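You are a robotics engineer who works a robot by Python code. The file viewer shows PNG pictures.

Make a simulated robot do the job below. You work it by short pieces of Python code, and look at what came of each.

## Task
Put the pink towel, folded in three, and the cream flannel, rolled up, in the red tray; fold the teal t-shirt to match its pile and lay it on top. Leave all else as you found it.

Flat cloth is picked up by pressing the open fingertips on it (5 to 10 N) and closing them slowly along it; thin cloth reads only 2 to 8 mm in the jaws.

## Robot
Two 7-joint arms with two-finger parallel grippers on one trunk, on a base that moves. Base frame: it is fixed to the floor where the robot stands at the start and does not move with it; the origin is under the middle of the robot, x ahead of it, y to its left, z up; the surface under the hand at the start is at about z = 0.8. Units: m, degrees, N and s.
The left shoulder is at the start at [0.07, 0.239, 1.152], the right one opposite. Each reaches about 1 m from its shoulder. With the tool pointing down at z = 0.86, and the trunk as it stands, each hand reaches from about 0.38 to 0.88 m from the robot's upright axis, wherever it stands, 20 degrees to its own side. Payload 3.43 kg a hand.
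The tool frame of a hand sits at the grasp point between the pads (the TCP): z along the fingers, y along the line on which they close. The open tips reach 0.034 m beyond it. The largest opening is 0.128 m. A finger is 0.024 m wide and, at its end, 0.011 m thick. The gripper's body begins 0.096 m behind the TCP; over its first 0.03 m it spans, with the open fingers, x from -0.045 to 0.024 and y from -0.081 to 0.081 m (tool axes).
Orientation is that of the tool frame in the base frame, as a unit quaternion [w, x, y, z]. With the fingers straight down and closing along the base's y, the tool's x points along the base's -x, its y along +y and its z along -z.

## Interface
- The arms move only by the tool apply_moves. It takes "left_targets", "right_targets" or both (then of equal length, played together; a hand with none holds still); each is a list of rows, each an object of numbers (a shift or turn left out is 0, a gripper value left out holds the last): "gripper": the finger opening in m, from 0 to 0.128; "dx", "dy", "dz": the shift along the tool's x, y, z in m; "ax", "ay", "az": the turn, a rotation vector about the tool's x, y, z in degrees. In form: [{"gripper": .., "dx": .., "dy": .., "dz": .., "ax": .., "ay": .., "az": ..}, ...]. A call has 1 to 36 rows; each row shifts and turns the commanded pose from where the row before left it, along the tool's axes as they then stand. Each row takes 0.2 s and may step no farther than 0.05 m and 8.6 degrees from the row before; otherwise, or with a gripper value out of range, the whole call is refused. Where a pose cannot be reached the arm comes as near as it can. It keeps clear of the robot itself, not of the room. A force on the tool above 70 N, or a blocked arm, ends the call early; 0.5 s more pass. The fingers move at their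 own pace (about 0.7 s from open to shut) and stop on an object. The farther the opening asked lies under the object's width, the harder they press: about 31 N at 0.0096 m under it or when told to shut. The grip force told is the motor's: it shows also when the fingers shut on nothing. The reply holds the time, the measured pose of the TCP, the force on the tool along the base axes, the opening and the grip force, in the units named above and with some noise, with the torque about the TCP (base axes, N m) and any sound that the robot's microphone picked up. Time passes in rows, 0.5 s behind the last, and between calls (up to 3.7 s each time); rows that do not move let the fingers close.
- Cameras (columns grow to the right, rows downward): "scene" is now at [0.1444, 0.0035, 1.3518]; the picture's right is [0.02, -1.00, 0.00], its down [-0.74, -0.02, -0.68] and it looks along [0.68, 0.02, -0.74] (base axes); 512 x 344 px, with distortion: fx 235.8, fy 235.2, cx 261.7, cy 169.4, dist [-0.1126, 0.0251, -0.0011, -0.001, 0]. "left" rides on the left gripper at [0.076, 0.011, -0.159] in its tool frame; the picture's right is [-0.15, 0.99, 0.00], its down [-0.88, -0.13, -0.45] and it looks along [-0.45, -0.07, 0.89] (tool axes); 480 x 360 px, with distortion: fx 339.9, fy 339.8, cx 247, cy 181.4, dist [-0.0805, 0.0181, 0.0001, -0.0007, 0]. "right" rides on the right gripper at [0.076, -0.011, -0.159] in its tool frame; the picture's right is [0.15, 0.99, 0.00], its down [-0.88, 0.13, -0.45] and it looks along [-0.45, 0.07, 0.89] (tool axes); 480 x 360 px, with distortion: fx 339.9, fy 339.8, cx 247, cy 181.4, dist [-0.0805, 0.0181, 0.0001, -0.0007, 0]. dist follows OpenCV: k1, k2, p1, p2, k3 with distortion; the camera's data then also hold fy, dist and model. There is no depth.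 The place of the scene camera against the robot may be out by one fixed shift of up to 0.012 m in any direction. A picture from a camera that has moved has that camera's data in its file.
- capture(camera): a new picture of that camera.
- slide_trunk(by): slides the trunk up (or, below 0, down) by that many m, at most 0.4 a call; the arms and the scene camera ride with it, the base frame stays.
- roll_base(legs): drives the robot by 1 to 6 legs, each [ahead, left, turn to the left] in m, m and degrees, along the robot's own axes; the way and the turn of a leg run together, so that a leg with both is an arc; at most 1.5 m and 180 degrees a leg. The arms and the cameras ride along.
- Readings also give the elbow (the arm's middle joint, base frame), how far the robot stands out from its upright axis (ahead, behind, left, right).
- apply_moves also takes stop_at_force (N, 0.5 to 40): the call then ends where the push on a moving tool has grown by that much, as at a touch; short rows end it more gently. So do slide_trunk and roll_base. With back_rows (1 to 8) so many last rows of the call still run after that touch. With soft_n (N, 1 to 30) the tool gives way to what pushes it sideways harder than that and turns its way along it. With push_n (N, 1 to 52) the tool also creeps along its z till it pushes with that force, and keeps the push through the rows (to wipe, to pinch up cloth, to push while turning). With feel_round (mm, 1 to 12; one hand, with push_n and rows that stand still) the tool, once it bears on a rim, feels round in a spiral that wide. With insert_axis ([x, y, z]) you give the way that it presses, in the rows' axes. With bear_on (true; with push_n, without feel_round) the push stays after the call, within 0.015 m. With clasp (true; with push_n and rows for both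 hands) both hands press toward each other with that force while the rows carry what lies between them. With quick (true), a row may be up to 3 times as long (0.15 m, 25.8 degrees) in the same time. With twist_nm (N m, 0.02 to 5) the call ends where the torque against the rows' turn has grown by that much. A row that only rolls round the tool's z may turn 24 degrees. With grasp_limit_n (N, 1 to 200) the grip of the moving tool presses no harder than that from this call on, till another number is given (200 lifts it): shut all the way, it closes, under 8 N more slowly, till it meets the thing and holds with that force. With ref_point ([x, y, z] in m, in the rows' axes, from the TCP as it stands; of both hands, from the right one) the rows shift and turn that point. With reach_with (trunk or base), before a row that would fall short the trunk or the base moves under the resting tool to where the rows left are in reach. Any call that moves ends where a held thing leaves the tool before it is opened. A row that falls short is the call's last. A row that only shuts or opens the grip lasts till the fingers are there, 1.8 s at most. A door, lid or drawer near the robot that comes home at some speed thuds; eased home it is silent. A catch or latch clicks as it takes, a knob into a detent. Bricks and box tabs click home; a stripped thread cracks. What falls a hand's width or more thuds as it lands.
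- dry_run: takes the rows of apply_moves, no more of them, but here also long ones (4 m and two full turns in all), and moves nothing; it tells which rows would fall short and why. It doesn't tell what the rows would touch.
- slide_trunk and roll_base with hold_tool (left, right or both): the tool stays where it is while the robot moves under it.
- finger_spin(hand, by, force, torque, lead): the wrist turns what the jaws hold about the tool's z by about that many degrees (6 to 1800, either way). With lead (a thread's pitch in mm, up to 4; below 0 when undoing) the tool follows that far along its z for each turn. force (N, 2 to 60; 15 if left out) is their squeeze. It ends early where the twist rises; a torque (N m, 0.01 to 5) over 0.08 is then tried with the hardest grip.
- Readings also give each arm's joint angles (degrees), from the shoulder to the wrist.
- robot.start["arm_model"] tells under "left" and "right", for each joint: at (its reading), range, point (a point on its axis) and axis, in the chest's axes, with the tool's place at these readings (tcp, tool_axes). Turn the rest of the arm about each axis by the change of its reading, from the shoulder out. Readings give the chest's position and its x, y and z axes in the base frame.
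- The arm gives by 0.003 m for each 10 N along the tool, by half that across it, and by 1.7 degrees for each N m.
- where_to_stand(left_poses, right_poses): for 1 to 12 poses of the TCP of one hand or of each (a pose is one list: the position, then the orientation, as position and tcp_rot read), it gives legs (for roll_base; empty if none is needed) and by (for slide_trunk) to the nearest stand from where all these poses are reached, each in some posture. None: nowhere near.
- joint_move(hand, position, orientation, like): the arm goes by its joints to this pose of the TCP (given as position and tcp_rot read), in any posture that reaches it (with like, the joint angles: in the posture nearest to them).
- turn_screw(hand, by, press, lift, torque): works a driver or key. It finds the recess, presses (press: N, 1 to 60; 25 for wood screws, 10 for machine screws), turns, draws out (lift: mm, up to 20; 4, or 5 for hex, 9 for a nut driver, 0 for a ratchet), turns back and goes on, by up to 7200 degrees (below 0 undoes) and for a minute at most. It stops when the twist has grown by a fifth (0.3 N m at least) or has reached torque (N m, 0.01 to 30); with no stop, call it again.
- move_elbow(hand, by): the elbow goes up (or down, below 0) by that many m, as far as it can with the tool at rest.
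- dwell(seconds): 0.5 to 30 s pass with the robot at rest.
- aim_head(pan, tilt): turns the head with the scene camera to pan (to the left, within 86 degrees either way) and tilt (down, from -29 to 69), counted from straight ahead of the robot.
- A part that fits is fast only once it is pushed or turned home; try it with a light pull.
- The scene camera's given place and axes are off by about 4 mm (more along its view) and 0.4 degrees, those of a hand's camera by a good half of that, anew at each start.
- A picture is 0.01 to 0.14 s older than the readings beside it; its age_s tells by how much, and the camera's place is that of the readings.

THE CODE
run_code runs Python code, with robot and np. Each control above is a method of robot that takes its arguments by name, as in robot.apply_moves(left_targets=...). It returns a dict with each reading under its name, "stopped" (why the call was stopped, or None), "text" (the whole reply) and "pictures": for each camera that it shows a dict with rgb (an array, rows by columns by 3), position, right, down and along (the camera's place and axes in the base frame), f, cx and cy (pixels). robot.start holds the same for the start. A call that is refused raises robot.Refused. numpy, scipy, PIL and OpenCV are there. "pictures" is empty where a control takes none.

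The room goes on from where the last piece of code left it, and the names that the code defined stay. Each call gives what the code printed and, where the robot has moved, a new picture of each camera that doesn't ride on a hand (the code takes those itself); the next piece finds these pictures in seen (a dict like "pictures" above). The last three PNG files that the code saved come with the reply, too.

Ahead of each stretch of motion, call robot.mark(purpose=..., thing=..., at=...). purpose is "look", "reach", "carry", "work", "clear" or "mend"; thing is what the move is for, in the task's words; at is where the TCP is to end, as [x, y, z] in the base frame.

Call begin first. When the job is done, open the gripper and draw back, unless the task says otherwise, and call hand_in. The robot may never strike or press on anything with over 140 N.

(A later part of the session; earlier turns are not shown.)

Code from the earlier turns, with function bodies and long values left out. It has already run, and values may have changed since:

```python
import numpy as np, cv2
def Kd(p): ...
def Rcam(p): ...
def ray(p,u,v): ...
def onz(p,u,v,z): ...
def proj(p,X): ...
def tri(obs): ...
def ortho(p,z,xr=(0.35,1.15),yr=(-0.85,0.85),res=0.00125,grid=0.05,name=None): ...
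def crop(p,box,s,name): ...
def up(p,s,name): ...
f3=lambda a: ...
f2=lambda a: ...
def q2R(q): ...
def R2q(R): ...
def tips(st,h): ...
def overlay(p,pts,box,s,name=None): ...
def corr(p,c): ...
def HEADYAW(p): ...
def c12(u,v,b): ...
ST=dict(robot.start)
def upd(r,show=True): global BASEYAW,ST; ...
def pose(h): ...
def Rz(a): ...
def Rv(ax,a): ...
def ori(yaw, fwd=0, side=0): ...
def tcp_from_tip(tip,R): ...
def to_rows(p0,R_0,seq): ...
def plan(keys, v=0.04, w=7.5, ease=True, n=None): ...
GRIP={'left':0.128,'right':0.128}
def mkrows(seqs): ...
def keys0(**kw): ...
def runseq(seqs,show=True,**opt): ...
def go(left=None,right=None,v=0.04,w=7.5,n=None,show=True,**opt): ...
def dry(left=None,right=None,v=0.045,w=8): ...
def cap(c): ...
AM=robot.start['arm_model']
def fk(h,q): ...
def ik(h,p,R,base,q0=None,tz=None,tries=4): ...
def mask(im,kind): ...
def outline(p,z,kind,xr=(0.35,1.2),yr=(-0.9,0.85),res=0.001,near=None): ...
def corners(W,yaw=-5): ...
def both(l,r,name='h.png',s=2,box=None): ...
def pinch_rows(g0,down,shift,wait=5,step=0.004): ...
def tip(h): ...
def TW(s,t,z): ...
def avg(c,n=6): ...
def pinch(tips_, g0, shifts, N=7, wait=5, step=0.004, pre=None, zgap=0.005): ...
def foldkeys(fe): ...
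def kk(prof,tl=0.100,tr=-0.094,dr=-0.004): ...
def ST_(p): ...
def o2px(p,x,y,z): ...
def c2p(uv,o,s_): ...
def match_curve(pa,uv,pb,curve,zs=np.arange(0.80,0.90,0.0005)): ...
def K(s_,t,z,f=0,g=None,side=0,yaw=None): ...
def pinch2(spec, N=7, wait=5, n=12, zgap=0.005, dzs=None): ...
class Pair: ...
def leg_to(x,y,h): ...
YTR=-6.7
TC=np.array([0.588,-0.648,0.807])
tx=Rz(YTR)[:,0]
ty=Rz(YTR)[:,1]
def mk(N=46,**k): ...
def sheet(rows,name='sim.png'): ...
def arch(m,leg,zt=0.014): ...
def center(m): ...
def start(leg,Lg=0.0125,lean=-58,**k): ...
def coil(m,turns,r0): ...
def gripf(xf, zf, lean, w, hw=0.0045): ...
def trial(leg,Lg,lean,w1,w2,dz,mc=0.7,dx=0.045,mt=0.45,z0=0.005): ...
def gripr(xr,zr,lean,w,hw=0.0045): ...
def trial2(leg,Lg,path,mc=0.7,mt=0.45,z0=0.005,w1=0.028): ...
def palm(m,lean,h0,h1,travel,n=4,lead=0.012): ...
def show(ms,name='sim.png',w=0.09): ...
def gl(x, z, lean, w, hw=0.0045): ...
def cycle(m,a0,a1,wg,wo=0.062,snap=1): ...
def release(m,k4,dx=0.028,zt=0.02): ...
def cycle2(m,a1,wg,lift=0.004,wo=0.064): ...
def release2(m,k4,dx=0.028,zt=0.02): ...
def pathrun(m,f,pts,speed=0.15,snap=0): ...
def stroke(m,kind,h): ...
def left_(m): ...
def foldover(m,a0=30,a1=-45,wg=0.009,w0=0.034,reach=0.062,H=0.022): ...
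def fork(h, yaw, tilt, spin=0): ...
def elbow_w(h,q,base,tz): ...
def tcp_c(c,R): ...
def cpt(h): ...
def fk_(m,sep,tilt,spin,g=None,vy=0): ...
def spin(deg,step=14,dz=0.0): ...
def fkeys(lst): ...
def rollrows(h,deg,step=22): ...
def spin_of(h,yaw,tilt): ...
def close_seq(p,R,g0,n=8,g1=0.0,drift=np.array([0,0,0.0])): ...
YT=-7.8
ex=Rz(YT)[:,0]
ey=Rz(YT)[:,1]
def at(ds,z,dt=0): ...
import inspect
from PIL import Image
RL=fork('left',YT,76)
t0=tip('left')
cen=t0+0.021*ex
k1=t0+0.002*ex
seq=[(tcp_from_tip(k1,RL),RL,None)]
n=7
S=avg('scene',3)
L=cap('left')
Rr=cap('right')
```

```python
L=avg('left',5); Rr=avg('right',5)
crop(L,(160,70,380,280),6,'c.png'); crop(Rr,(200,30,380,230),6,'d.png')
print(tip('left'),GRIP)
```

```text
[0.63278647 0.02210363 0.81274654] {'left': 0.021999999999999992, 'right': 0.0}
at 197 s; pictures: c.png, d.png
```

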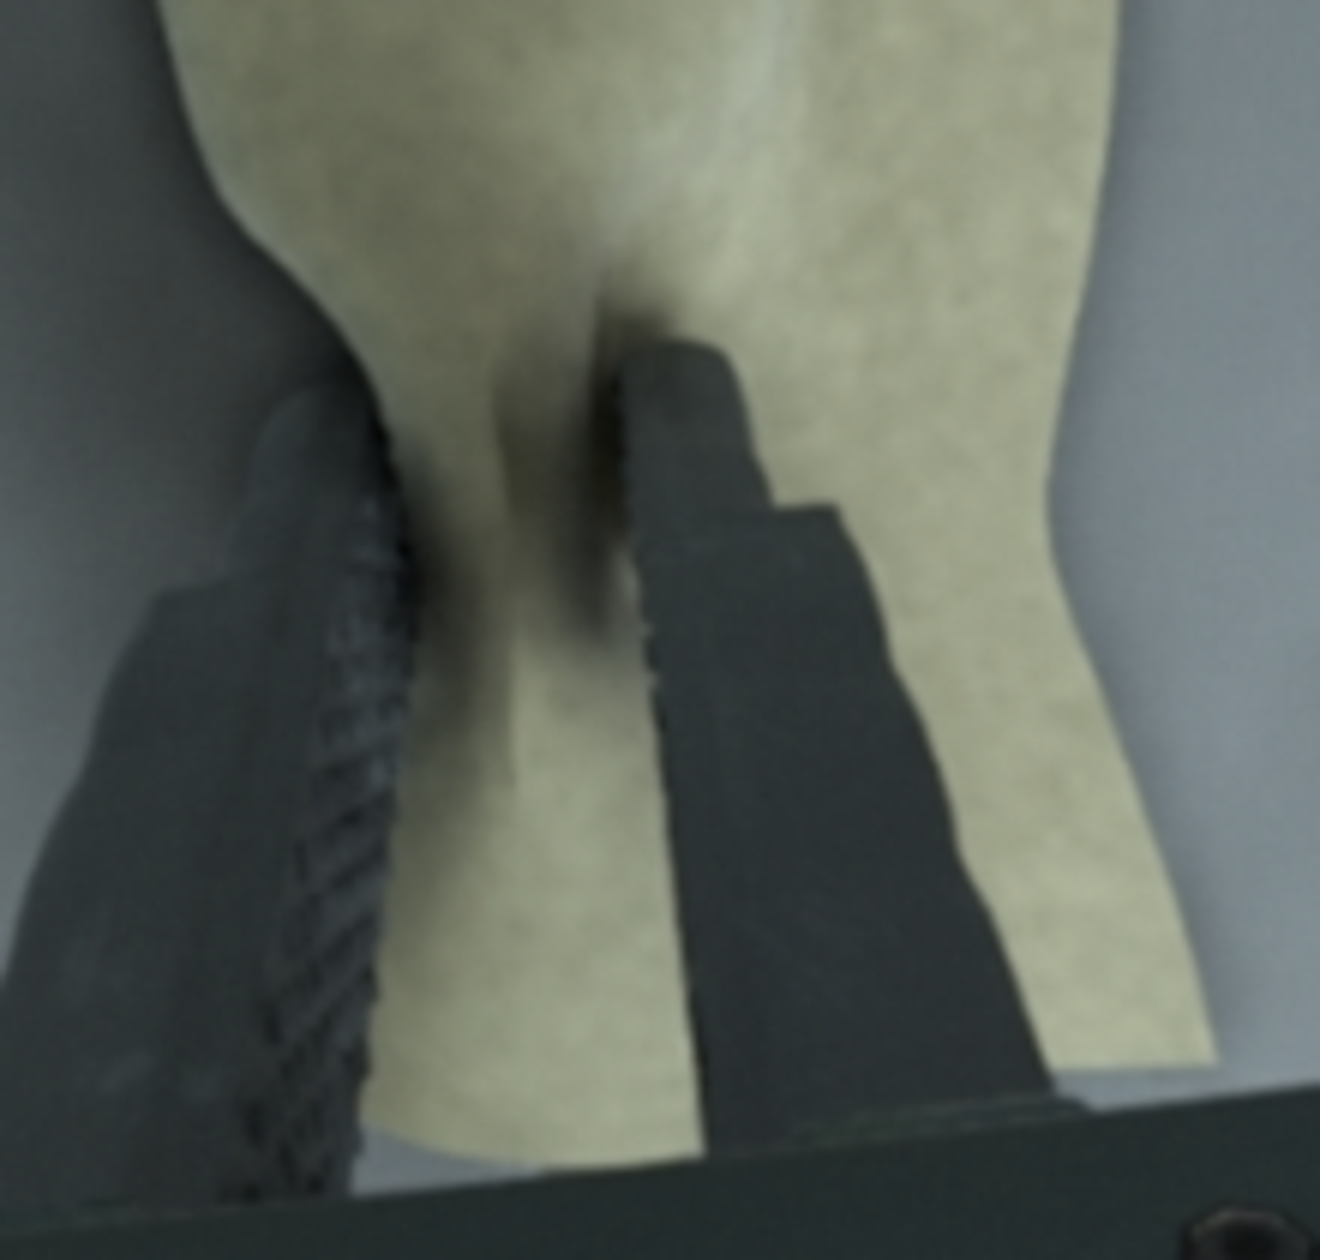

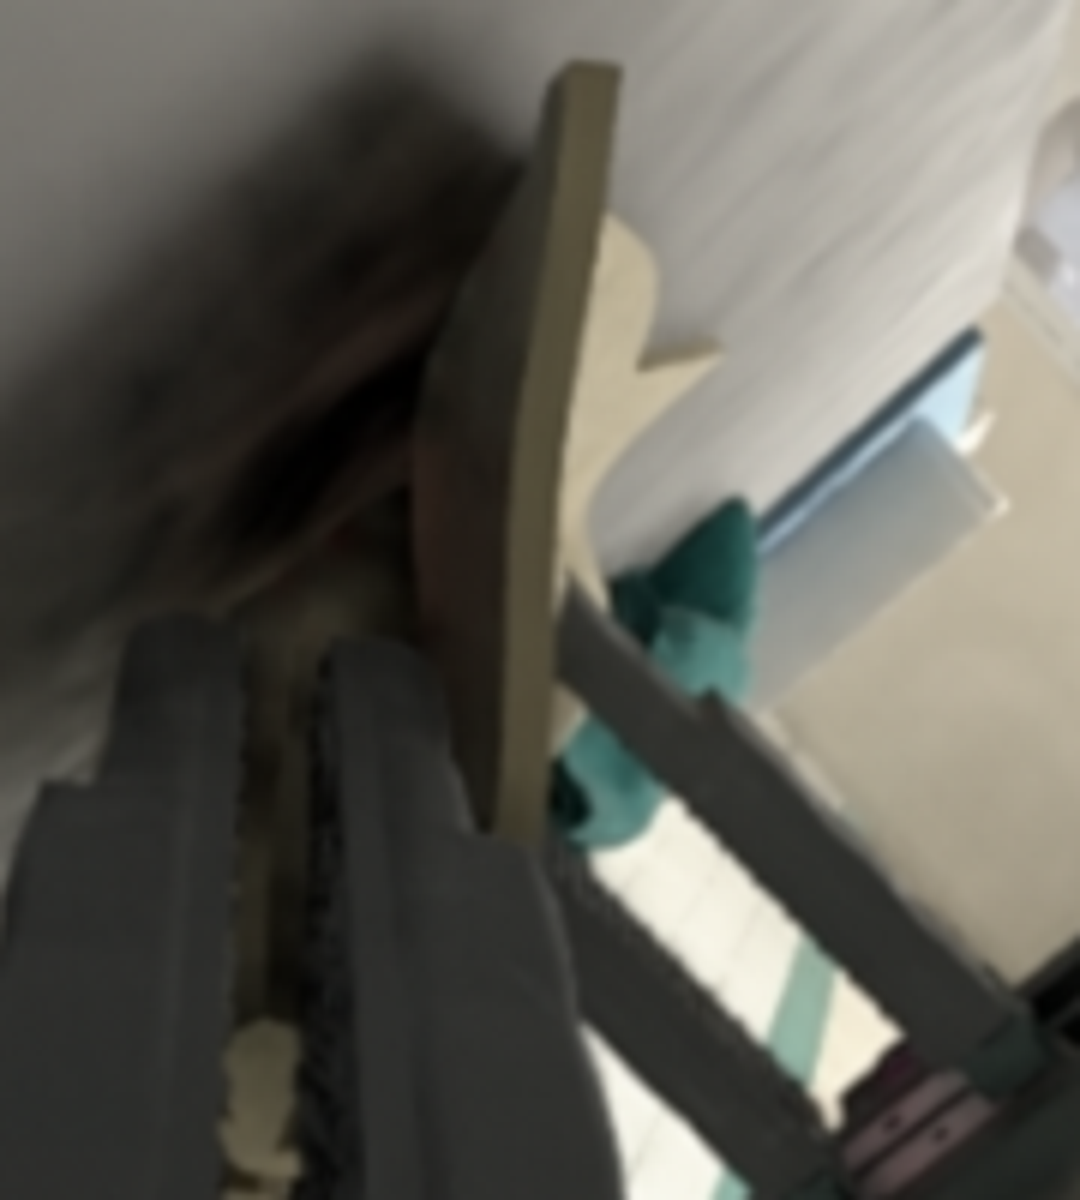

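```python
p,R=pose('left')
robot.mark(purpose='reach',thing='cream flannel',at=[float(v) for v in p+[0,0,-0.005]])
seq=[(p+[0,0,-0.003],R,None),(p+[0,0,-0.005],R,0.016),(p+[0.001,0,-0.0055],R,0.008),(p+[0.002,0,-0.005],R,0.0),(p+[0.002,0,-0.005],R,None)]
r=runseq({'left':seq})
S=avg('scene',3); L=avg('left',3)
crop(S,(190,195,330,280),9,'c.png'); crop(L,(160,70,380,280),5,'d.png')
```

```text
t 198.7 stopped: None
  left [0.6351, 0.0299, 0.8441] F [-2.1, 0.6, 8.2] w 0.0132 g 31.0 q [47.6, 37.3, -79.0, 118.5, -123.6, 77.3, -12.9]
  right [0.6015, -0.1531, 0.8433] F [5.6, 2.7, 1.9] w 0.0068 g 19.0 q [62.7, 48.3, -118.0, 102.7, 4.8, 21.8, 93.6]
  extra {"left joints allow a turn about the tool's z of": [200.0, -220.0]}
at 199 s; pictures: scene, c.png, d.png
```

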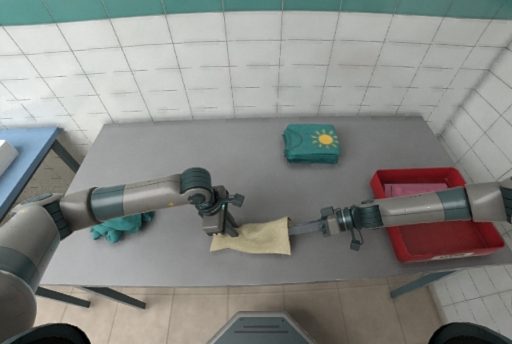

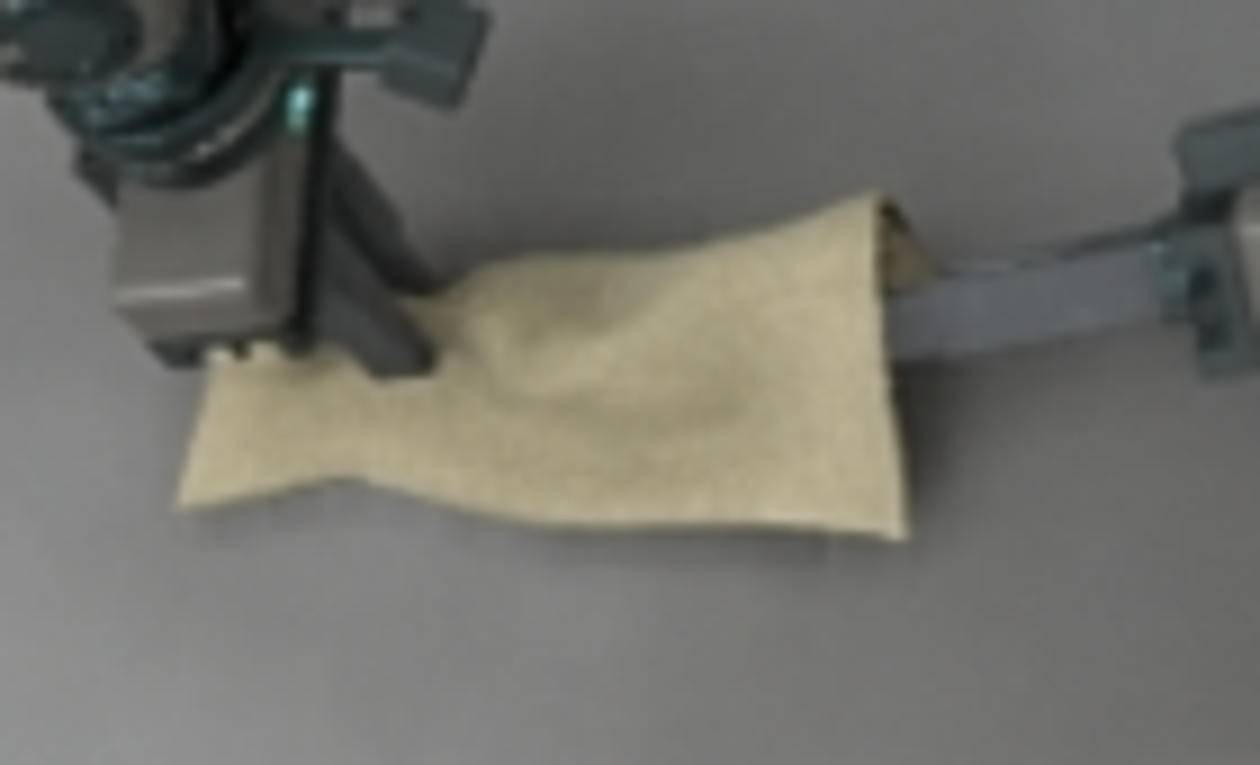

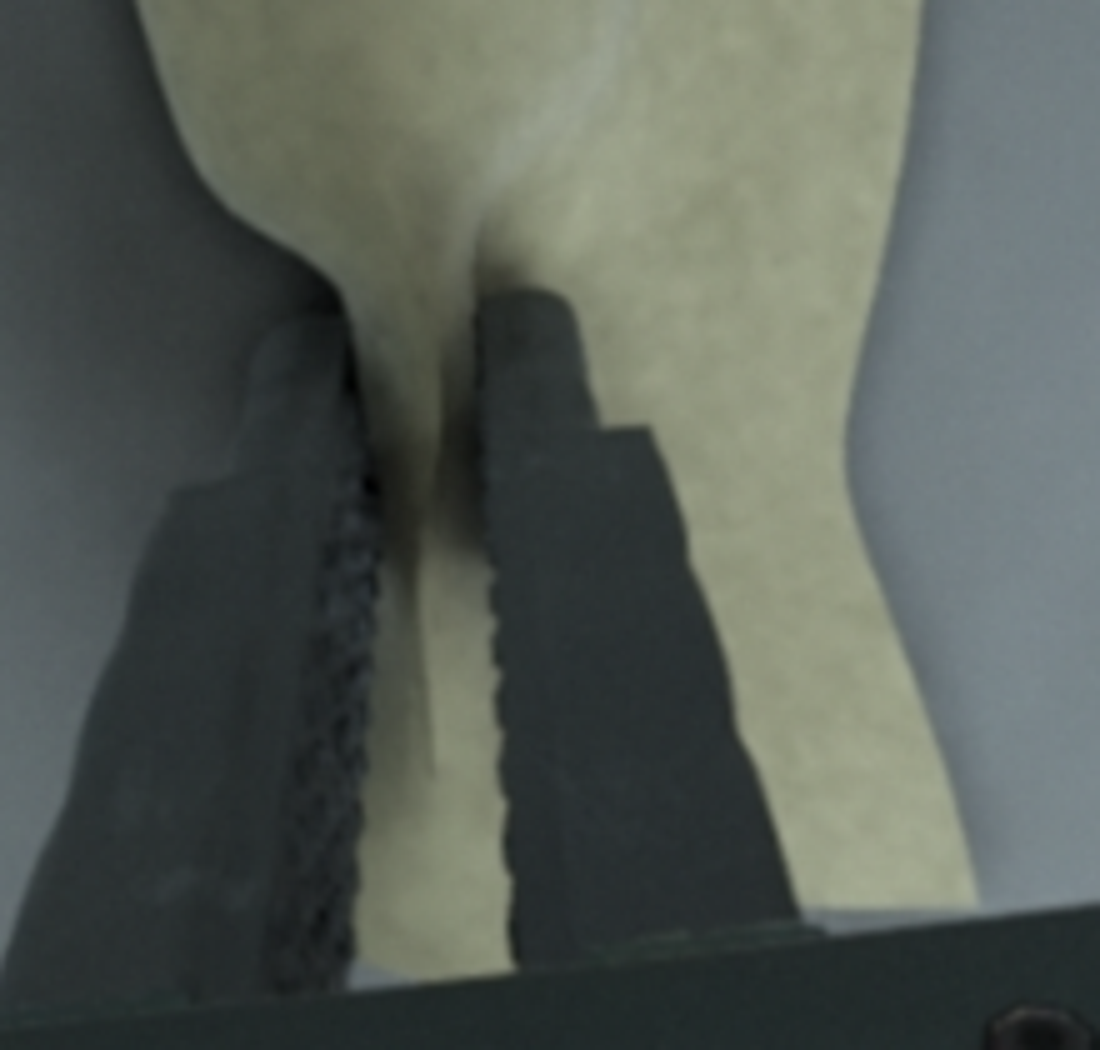

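```python
print({k:v for k,v in ST.items() if 'allow' in k})
p,R=pose('right')
pe=p-0.068*ey+np.array([0,0,0.006])
d=dry(right=[(pe,R)])
robot.mark(purpose='clear',thing='cream flannel',at=[float(v) for v in pe])
seq=[(p-0.001*ey,R,0.013),(p-0.0022*ey,R,None),(p-0.004*ey,R,None)]
for f in (0.15,0.3,0.48,0.66,0.82,0.94,1.0): seq.append((p+(pe-p)*f,R,None))
r=runseq({'right':seq})
S=avg('scene',3); L=avg('left',2); Rr=avg('right',2)
crop(S,(190,195,330,280),9,'c.png'); both(L,Rr)
```

```text
{"left joints allow a turn about the tool's z of": [200.0, -220.0], "right joints allow a turn about the tool's z of": [120.0, -330.0]}
2 rows: every row is in reach
t 201.9 stopped: None
  left [0.6353, 0.0298, 0.844] F [-2.3, 1.0, 9.4] w 0.0132 g 30.2 q [47.6, 37.3, -79.0, 118.4, -123.5, 77.3, -13.0]
  right [0.5922, -0.2207, 0.849] F [5.6, 2.1, 1.8] w 0.0128 g 0.1 q [65.2, 54.5, -120.8, 100.6, 2.8, 30.1, 93.9]
  extra {"right joints allow a turn about the tool's z of": [100.0, -320.0]}
at 202 s; pictures: scene, c.png, h.png
```

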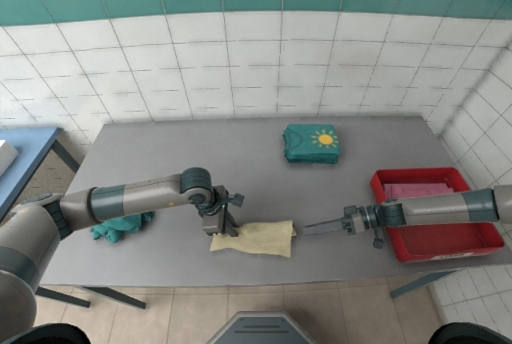

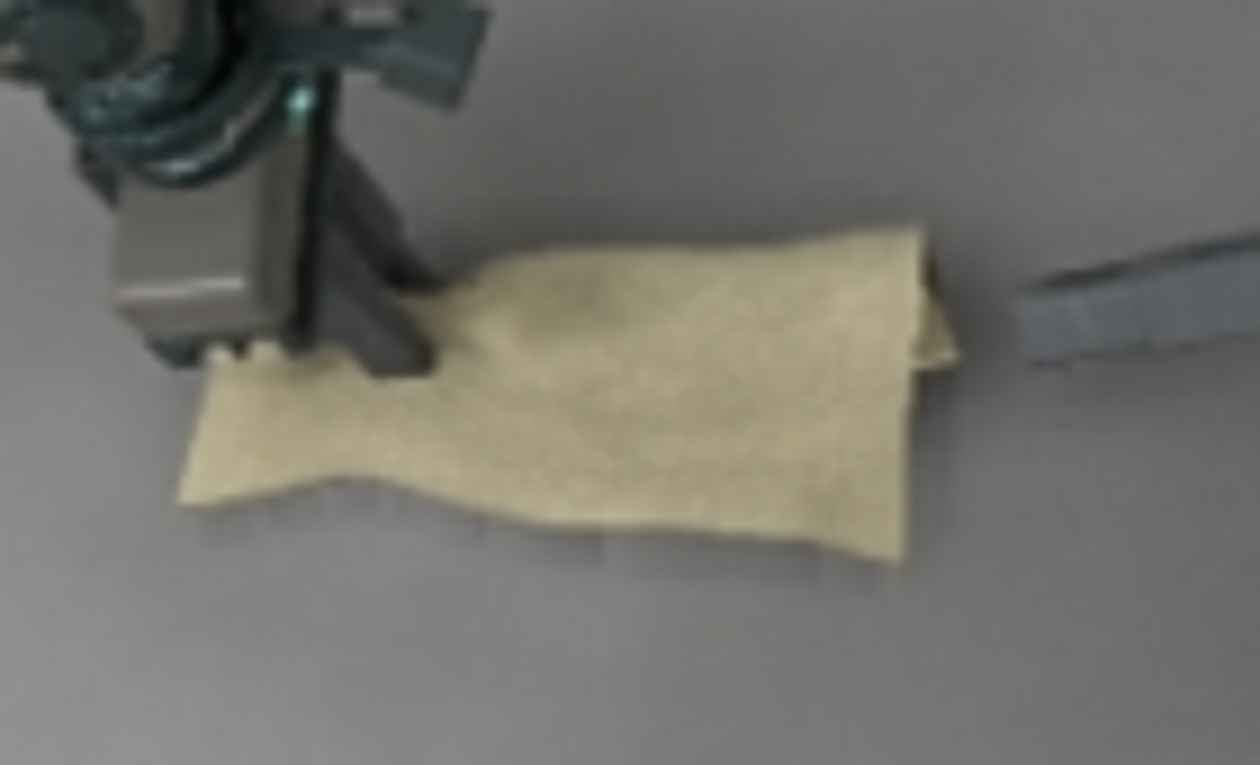

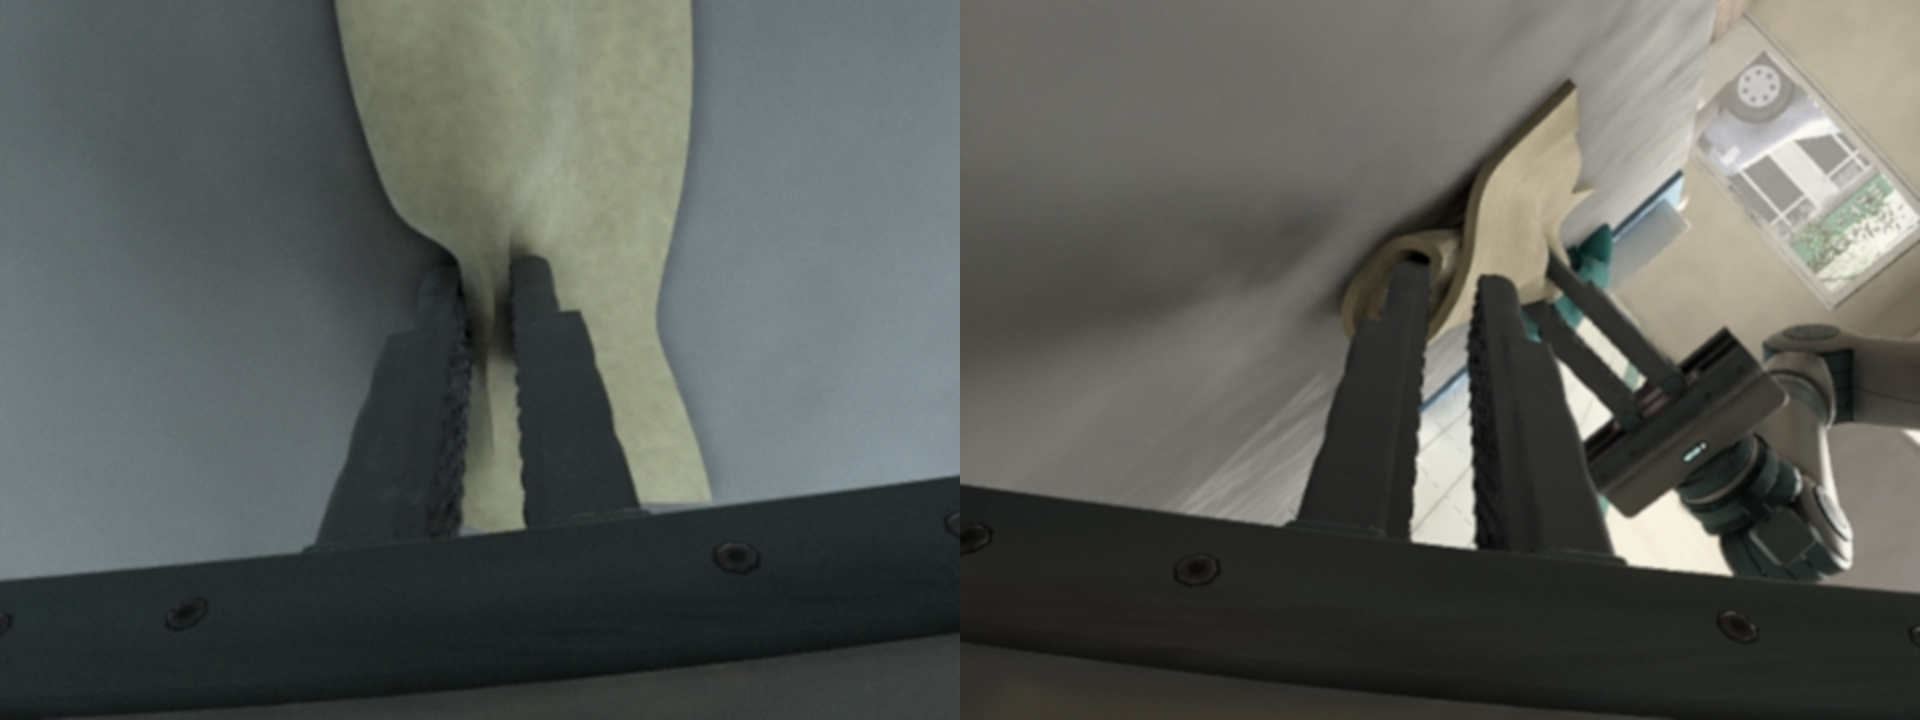

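```python
Rr=avg('right',5)
crop(Rr,(170,30,330,200),7,'d.png')
ortho(S,0.81,(0.48,0.75),(-0.25,0.2),0.0005,0.025,name='o.png');
# end-on orthographic view of the roll's right end plane
def planeview(p,o,a,b,ar,br,res,name,grid=0.01):
    A=np.arange(ar[0],ar[1],res); B=np.arange(br[1],br[0],-res)
    BB,AA=np.meshgrid(B,A,indexing='ij')
    X=o+AA.ravel()[:,None]*a+BB.ravel()[:,None]*b
    uv=proj(p,X).reshape(AA.shape+(2,)).astype(np.float32)
    im=cv2.remap(np.ascontiguousarray(p['rgb']),uv[...,0],uv[...,1],cv2.INTER_CUBIC)
    im=np.clip((im/255.)**0.6*255,0,255).astype(np.uint8)
    ov=im.copy()
    for x in np.arange(np.ceil(ar[0]/grid)*grid,ar[1],grid):
        j=int((x-ar[0])/res); cv2.line(ov,(j,0),(j,im.shape[0]),(255,255,255),1); cv2.putText(im,f'{x:.2f}',(j-15,12),0,0.35,(255,255,0),1)
    for y in np.arange(np.ceil(br[0]/grid)*grid,br[1],grid):
        i=int((br[1]-y)/res); cv2.line(ov,(0,i),(im.shape[1],i),(255,255,255),1); cv2.putText(im,f'{y:.2f}',(2,i+4),0,0.35,(255,255,0),1)
    Image.fromarray(cv2.addWeighted(ov,0.15,im,0.85,0)).save(name)
planeview(Rr,np.array([0.6,-0.16,0]),ex,np.array([0,0,1.]),(-0.10,0.07),(0.78,0.87),0.0002,'e.png')
```

```text
at 202 s; pictures: d.png, o.png, e.png
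```

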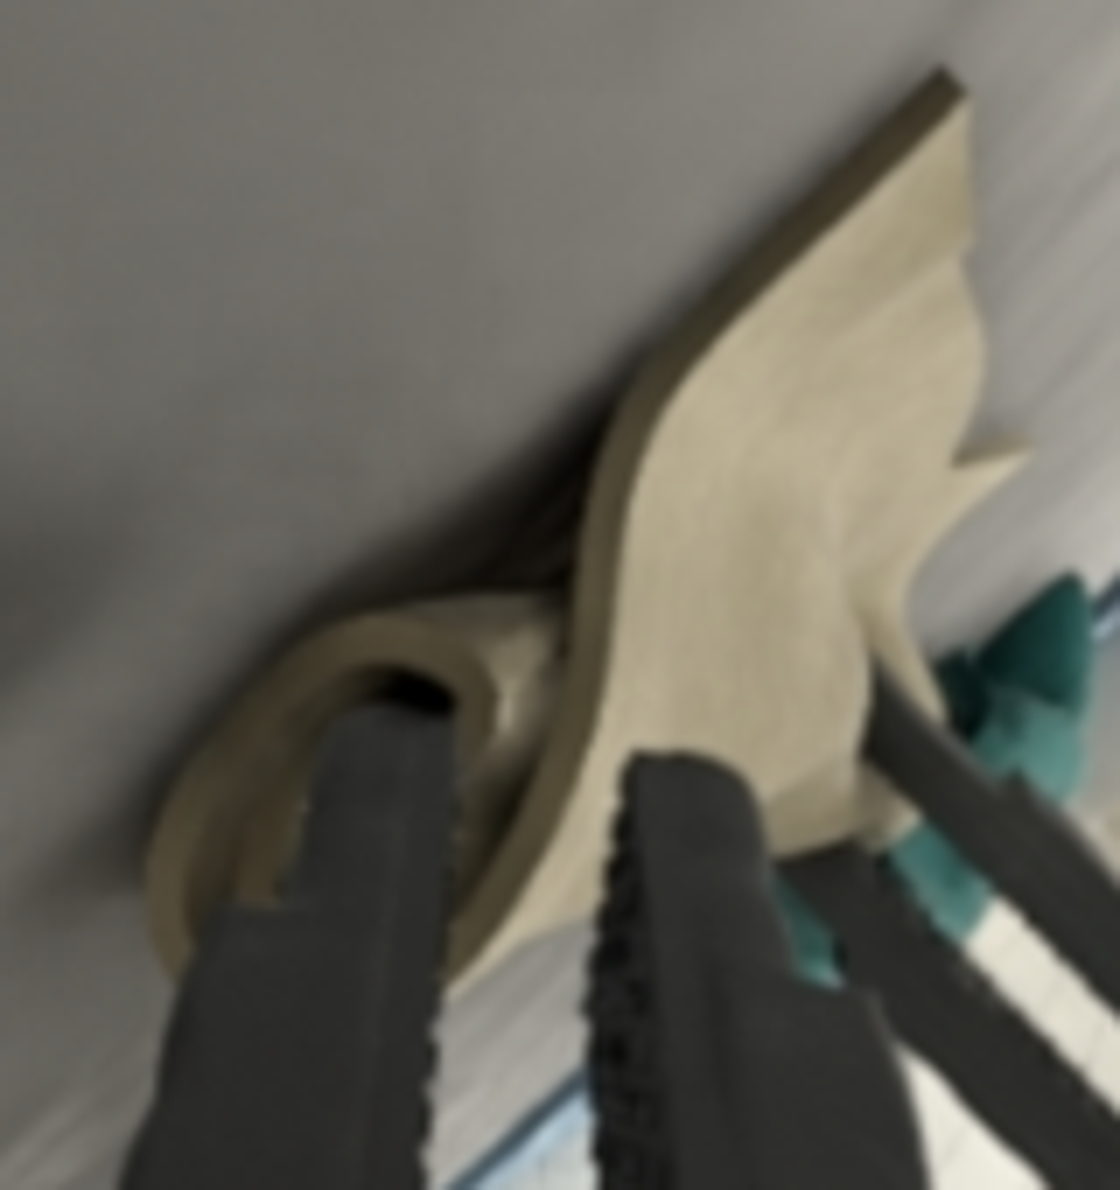

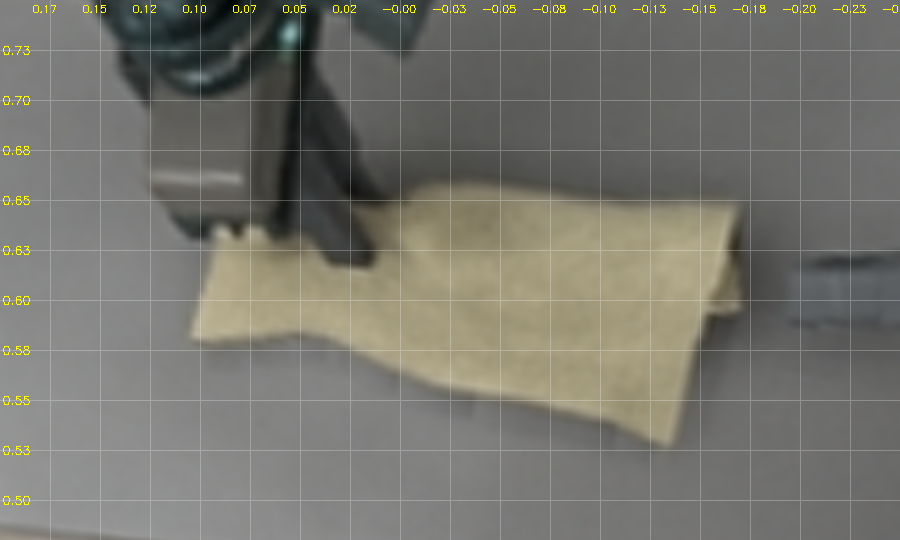

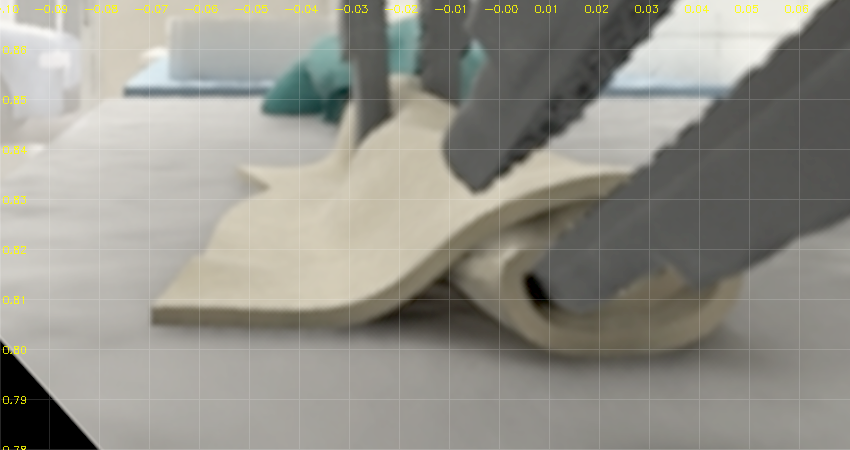

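```python
RR=fork('right',YT,76,180)
tl=tip('left')
tr=np.array([0.617,-0.118,0.811])
print('dist',np.linalg.norm(tl-tr), 'roll centre', (np.array([0.645,0.098])+np.array([0.615,-0.168]))/2)
k1=(tcp_from_tip([0.603,-0.175,0.868],fork('right',YT,48,208)),fork('right',YT,48,208),0.04)
k2=(tcp_from_tip(tr+[0,-0.008,0.05],RR),RR,0.08)
k3=(tcp_from_tip(tr+[0,0,0.012],RR),RR,0.08)
d=dry(right=[k1,k2,k3])
b0=tuple(ST['robot x, y, heading'])
e,qR=ik('right',k3[0],RR,b0); print(e,qR)
qL=ST['left_joint angles']
TCv=np.array([TC[0],TC[1],0.])
for base in [(0.10,-0.28,-22),(0.08,-0.40,-15),(0.05,-0.45,-10),(0.05,-0.35,-20)]:
  for lean in (25,40):
    out=[]
    for h,off,Rh,q0 in(('left',0.057,fork('left',YTR,76),qL),('right',-0.085,fork('right',YTR,76,180),qR)):
        Rl=Rv(ty,-lean)@Rh
        t=TCv-0.05*tx+off*ty+[0,0,0.82]
        out.append(ik(h,tcp_from_tip(t,Rl),Rl,base,q0,tries=1))
    print(base,lean,out)
print(AM['left']['range'])
```

```text
dist 0.140423811204822 roll centre [ 0.63  -0.035]
11 rows: every row is in reach
0.0 [  49.   34.  -78.  118. -123.   81.  169.]
(0.1, -0.28, -22) 25 [(np.float64(0.0), array([  48.,    6.,  -86.,  104., -158.,   91.,   13.])), (np.float64(0.0), array([  48.,   59.,  -78.,  112., -124.,   48.,  128.]))]
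(0.1, -0.28, -22) 40 [(np.float64(0.0), array([  64.,   -0., -114.,  104., -161.,   91.,   39.])), (np.float64(0.0), array([  41.,   63.,  -79.,  115., -150.,   33.,  143.]))]
(0.08, -0.4, -15) 25 [(np.float64(0.0), array([  45.,   16.,  -85.,  115., -160.,   90.,    6.])), (np.float64(0.0), array([  44.,   55.,  -79.,  122., -142.,   57.,  152.]))]
(0.08, -0.4, -15) 40 [(np.float64(0.0), array([  77.,    0., -132.,  117., -161.,   85.,   55.])), (np.float64(0.0), array([  14.,   52.,  -51.,  126., -161.,   54.,  142.]))]
(0.05, -0.45, -10) 25 [(np.float64(0.0), array([  46.,   19.,  -84.,  115., -157.,   85.,    0.])), (np.float64(0.0), array([  43.,   53.,  -78.,  123., -146.,   61.,  159.]))]
(0.05, -0.45, -10) 40 [(np.float64(1.9), array([  87.,   -6., -144.,  117., -161.,   75.,   66.])), (np.float64(0.0), array([  -2.,   33.,  -25.,  127., -161.,   66.,  122.]))]
(0.05, -0.35, -20) 25 [(np.float64(0.0), array([  47.,   15.,  -83.,  109., -157.,   87.,    7.])), (np.float64(0.0), array([  48.,   51.,  -77.,  112., -131.,   54.,  138.]))]
(0.05, -0.35, -20) 40 [(np.float64(0.0), array([  71.,    6., -122.,  111., -161.,   84.,   45.])), (np.float64(0.0), array([  41.,   54.,  -78.,  116., -156.,   43.,  149.]))]
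[[-66.0, 170.0], [-23.0, 147.0], [-147.0, 147.0], [2.0, 144.0], [-164.0, 164.0], [-115.0, 115.0], [-172.0, 172.0]]
at 202 s; pictures: scene
```

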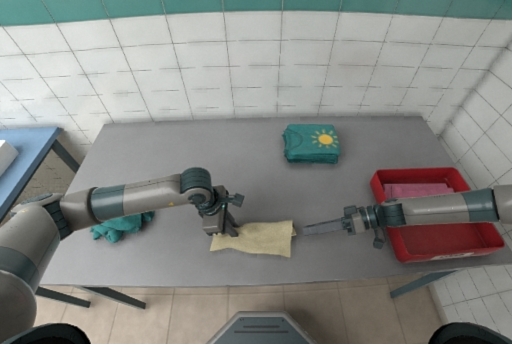

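```python
robot.mark(purpose='reach',thing='cream flannel',at=[float(v) for v in tcp_from_tip(tr,RR)])
r=go(right=[k1,k2,(tcp_from_tip(tr+[0,-0.003,0.03],RR),RR,0.08)])
S=avg('scene',2); L=avg('left',2); Rr=avg('right',3)
both(L,Rr)
ortho(Rr,0.818,(0.5,0.72),(-0.2,0.1),0.0004,0.02,name='o.png');
```

```text
t 208.7 stopped: None
  left [0.6355, 0.03, 0.844] F [-2.3, -0.3, 9.3] w 0.0132 g 30.3 q [47.5, 37.3, -79.0, 118.4, -123.6, 77.1, -13.1]
  right [0.6163, -0.1273, 0.8743] F [1.4, 0.5, 0.9] w 0.0796 g 0.0 q [51.4, 34.2, -79.4, 119.6, -121.0, 80.8, 170.5]
  extra {"right joints allow a turn about the tool's z of": [30.0, -360.0]}
at 209 s; pictures: scene, h.png, o.png
```

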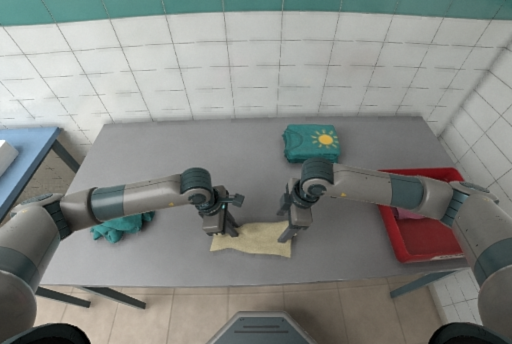

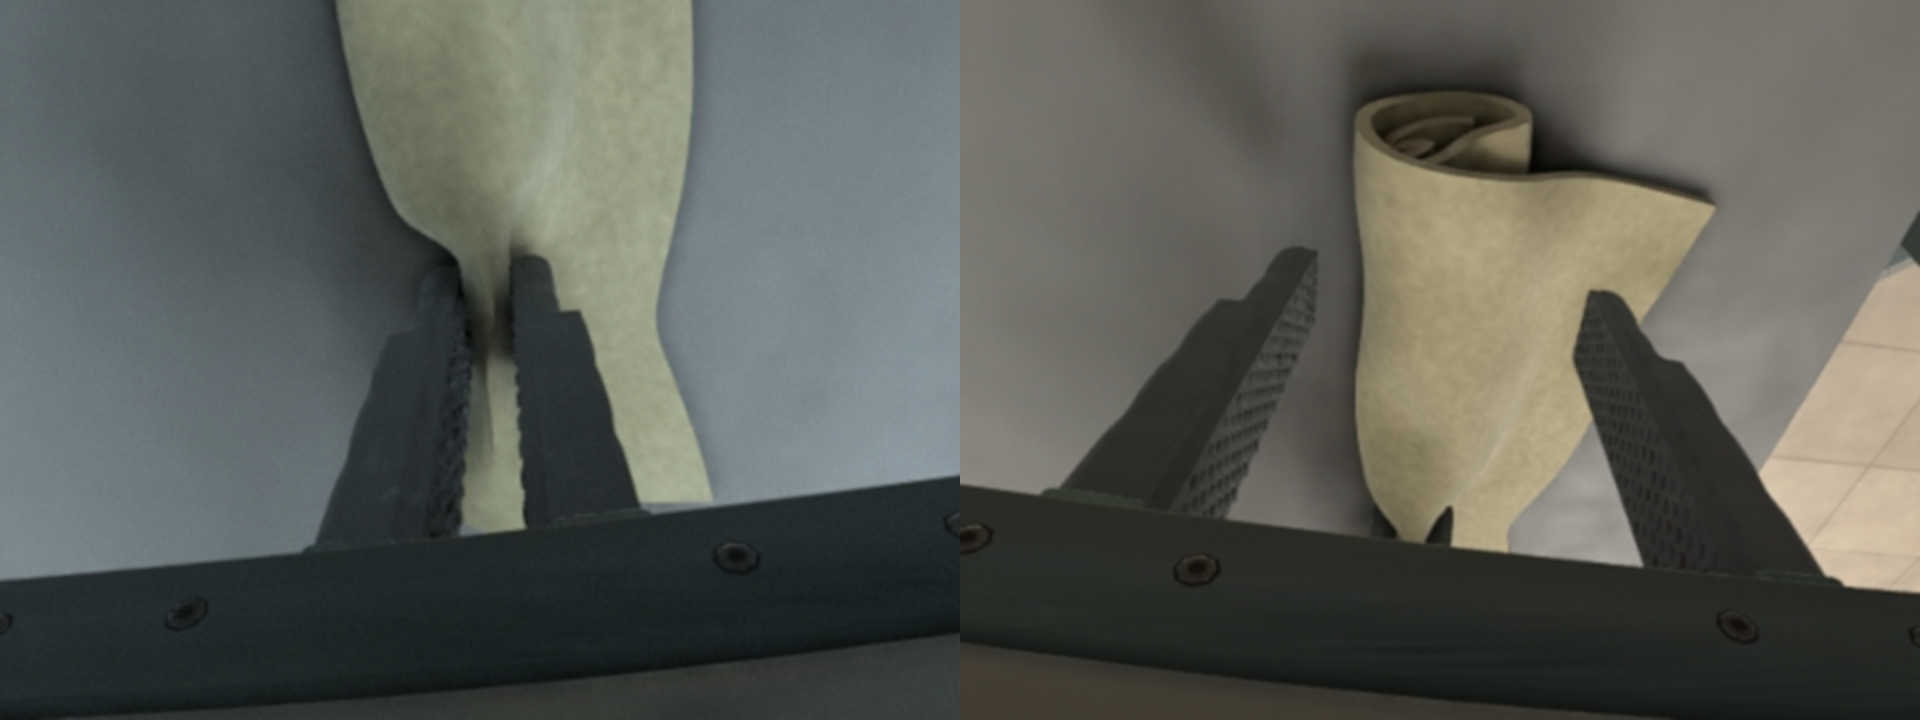

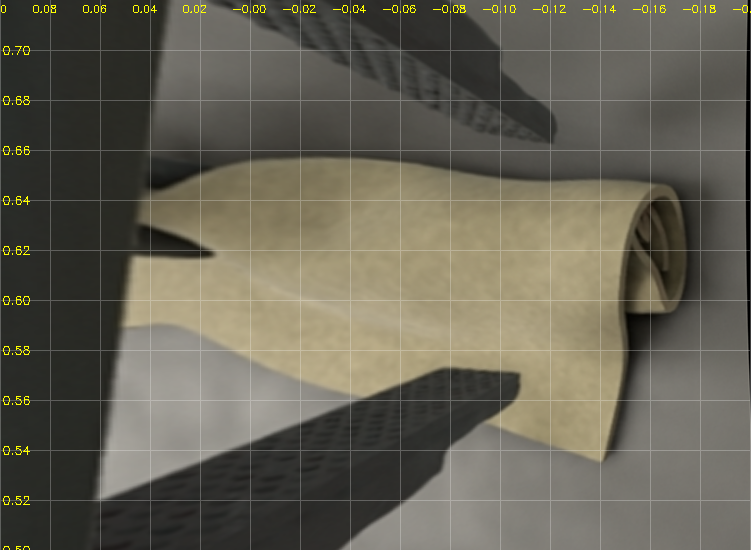

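```python
tr=np.array([0.619,-0.116,0.8105]); pr=tcp_from_tip(tr,RR)
robot.mark(purpose='reach',thing='cream flannel',at=[float(v) for v in pr])
seq=[(pr+[0,0,0.017],RR,None),(pr+[0,0,0.005],RR,None),(pr+[0,0,0.0],RR,0.074)]
n=7
for i in range(1,n+1):
    seq.append((pr+0.004*ex*i/n+[0,0,-0.002*i/n],RR,0.074*(1-i/n)))
seq.append((seq[-1][0],RR,None))
r=runseq({'right':seq})
Rr=avg('right',3); crop(Rr,(120,20,400,290),4,'d.png')
```

```text
t 217.9 stopped: None
  left [0.6355, 0.03, 0.844] F [-2.0, -1.0, 9.2] w 0.0132 g 30.5 q [47.6, 37.3, -79.0, 118.4, -123.6, 77.1, -13.0]
  right [0.6223, -0.1239, 0.8436] F [0.5, 4.0, 4.7] w 0.0118 g 31.3 q [49.8, 33.5, -81.0, 115.8, -123.2, 77.2, 168.5]
  extra {"right joints allow a turn about the tool's z of": [40.0, -360.0]}
at 218 s; pictures: scene, d.png
```

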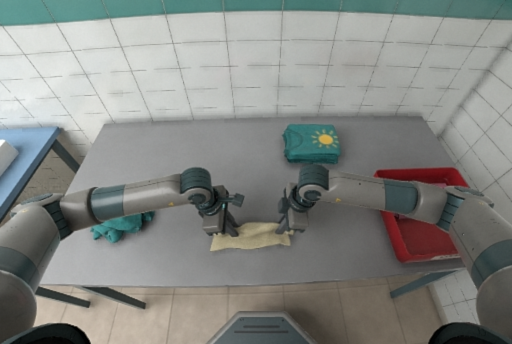

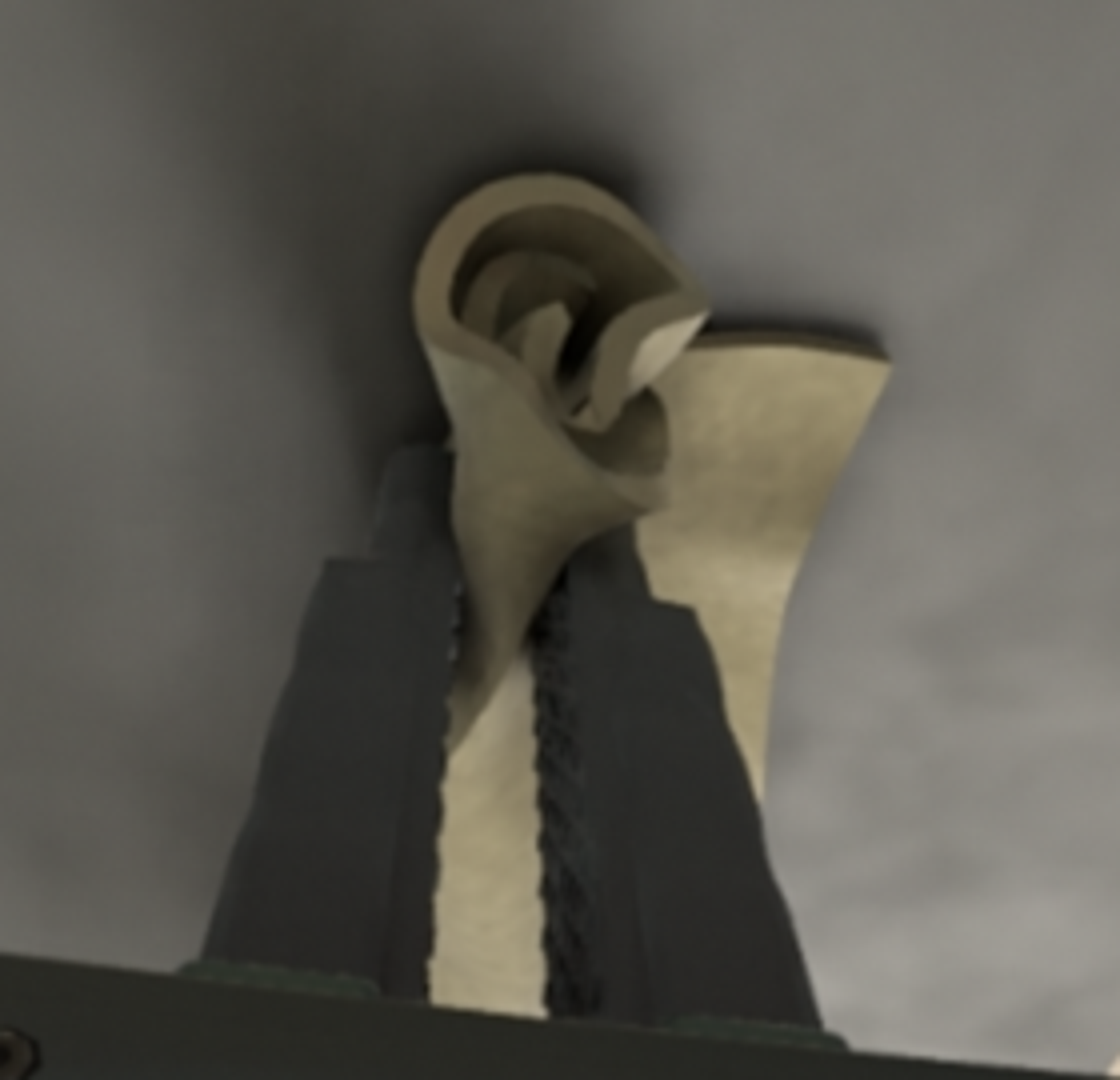

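```python
pl,Rl=pose('left'); pr,Rr_=pose('right')
dz=np.array([0,0,0.13])
print(tip('left'),tip('right'))
kl=[(pl+dz-0.002*ey,Rl)]; kr=[(pr+dz+0.002*ey,Rr_)]
d=dry(left=kl,right=kr)
robot.mark(purpose='carry',thing='cream flannel',at=[float(TC[0]-0.06),float(TC[1]),0.85])
r=go(left=kl,right=kr,v=0.025)
S=avg('scene',3); Rr=avg('right',3); L=avg('left',2)
crop(Rr,(120,20,400,290),4,'d.png'); crop(S,(190,185,330,270),9,'c.png'); both(L,Rr)
```

```text
[0.63431106 0.0214791  0.81110653] [ 0.62345159 -0.11547077  0.81068159]
3 rows: every row is in reach
t 219.8 stopped: None
  left [0.6356, 0.0282, 0.9709] F [-0.1, 0.1, 0.1] w 0.0116 g 30.7 q [57.8, 37.2, -72.8, 128.7, -111.3, 88.6, -4.7]
  right [0.6228, -0.122, 0.9715] F [1.3, 0.6, 0.2] w 0.0116 g 30.9 q [51.0, 30.5, -63.7, 125.9, -114.1, 97.4, 172.7]
  extra {"left joints allow a turn about the tool's z of": [170.0, -190.0], "right joints allow a turn about the tool's z of": [10.0, -360.0]}
at 220 s; pictures: scene, d.png, c.png, h.png
```

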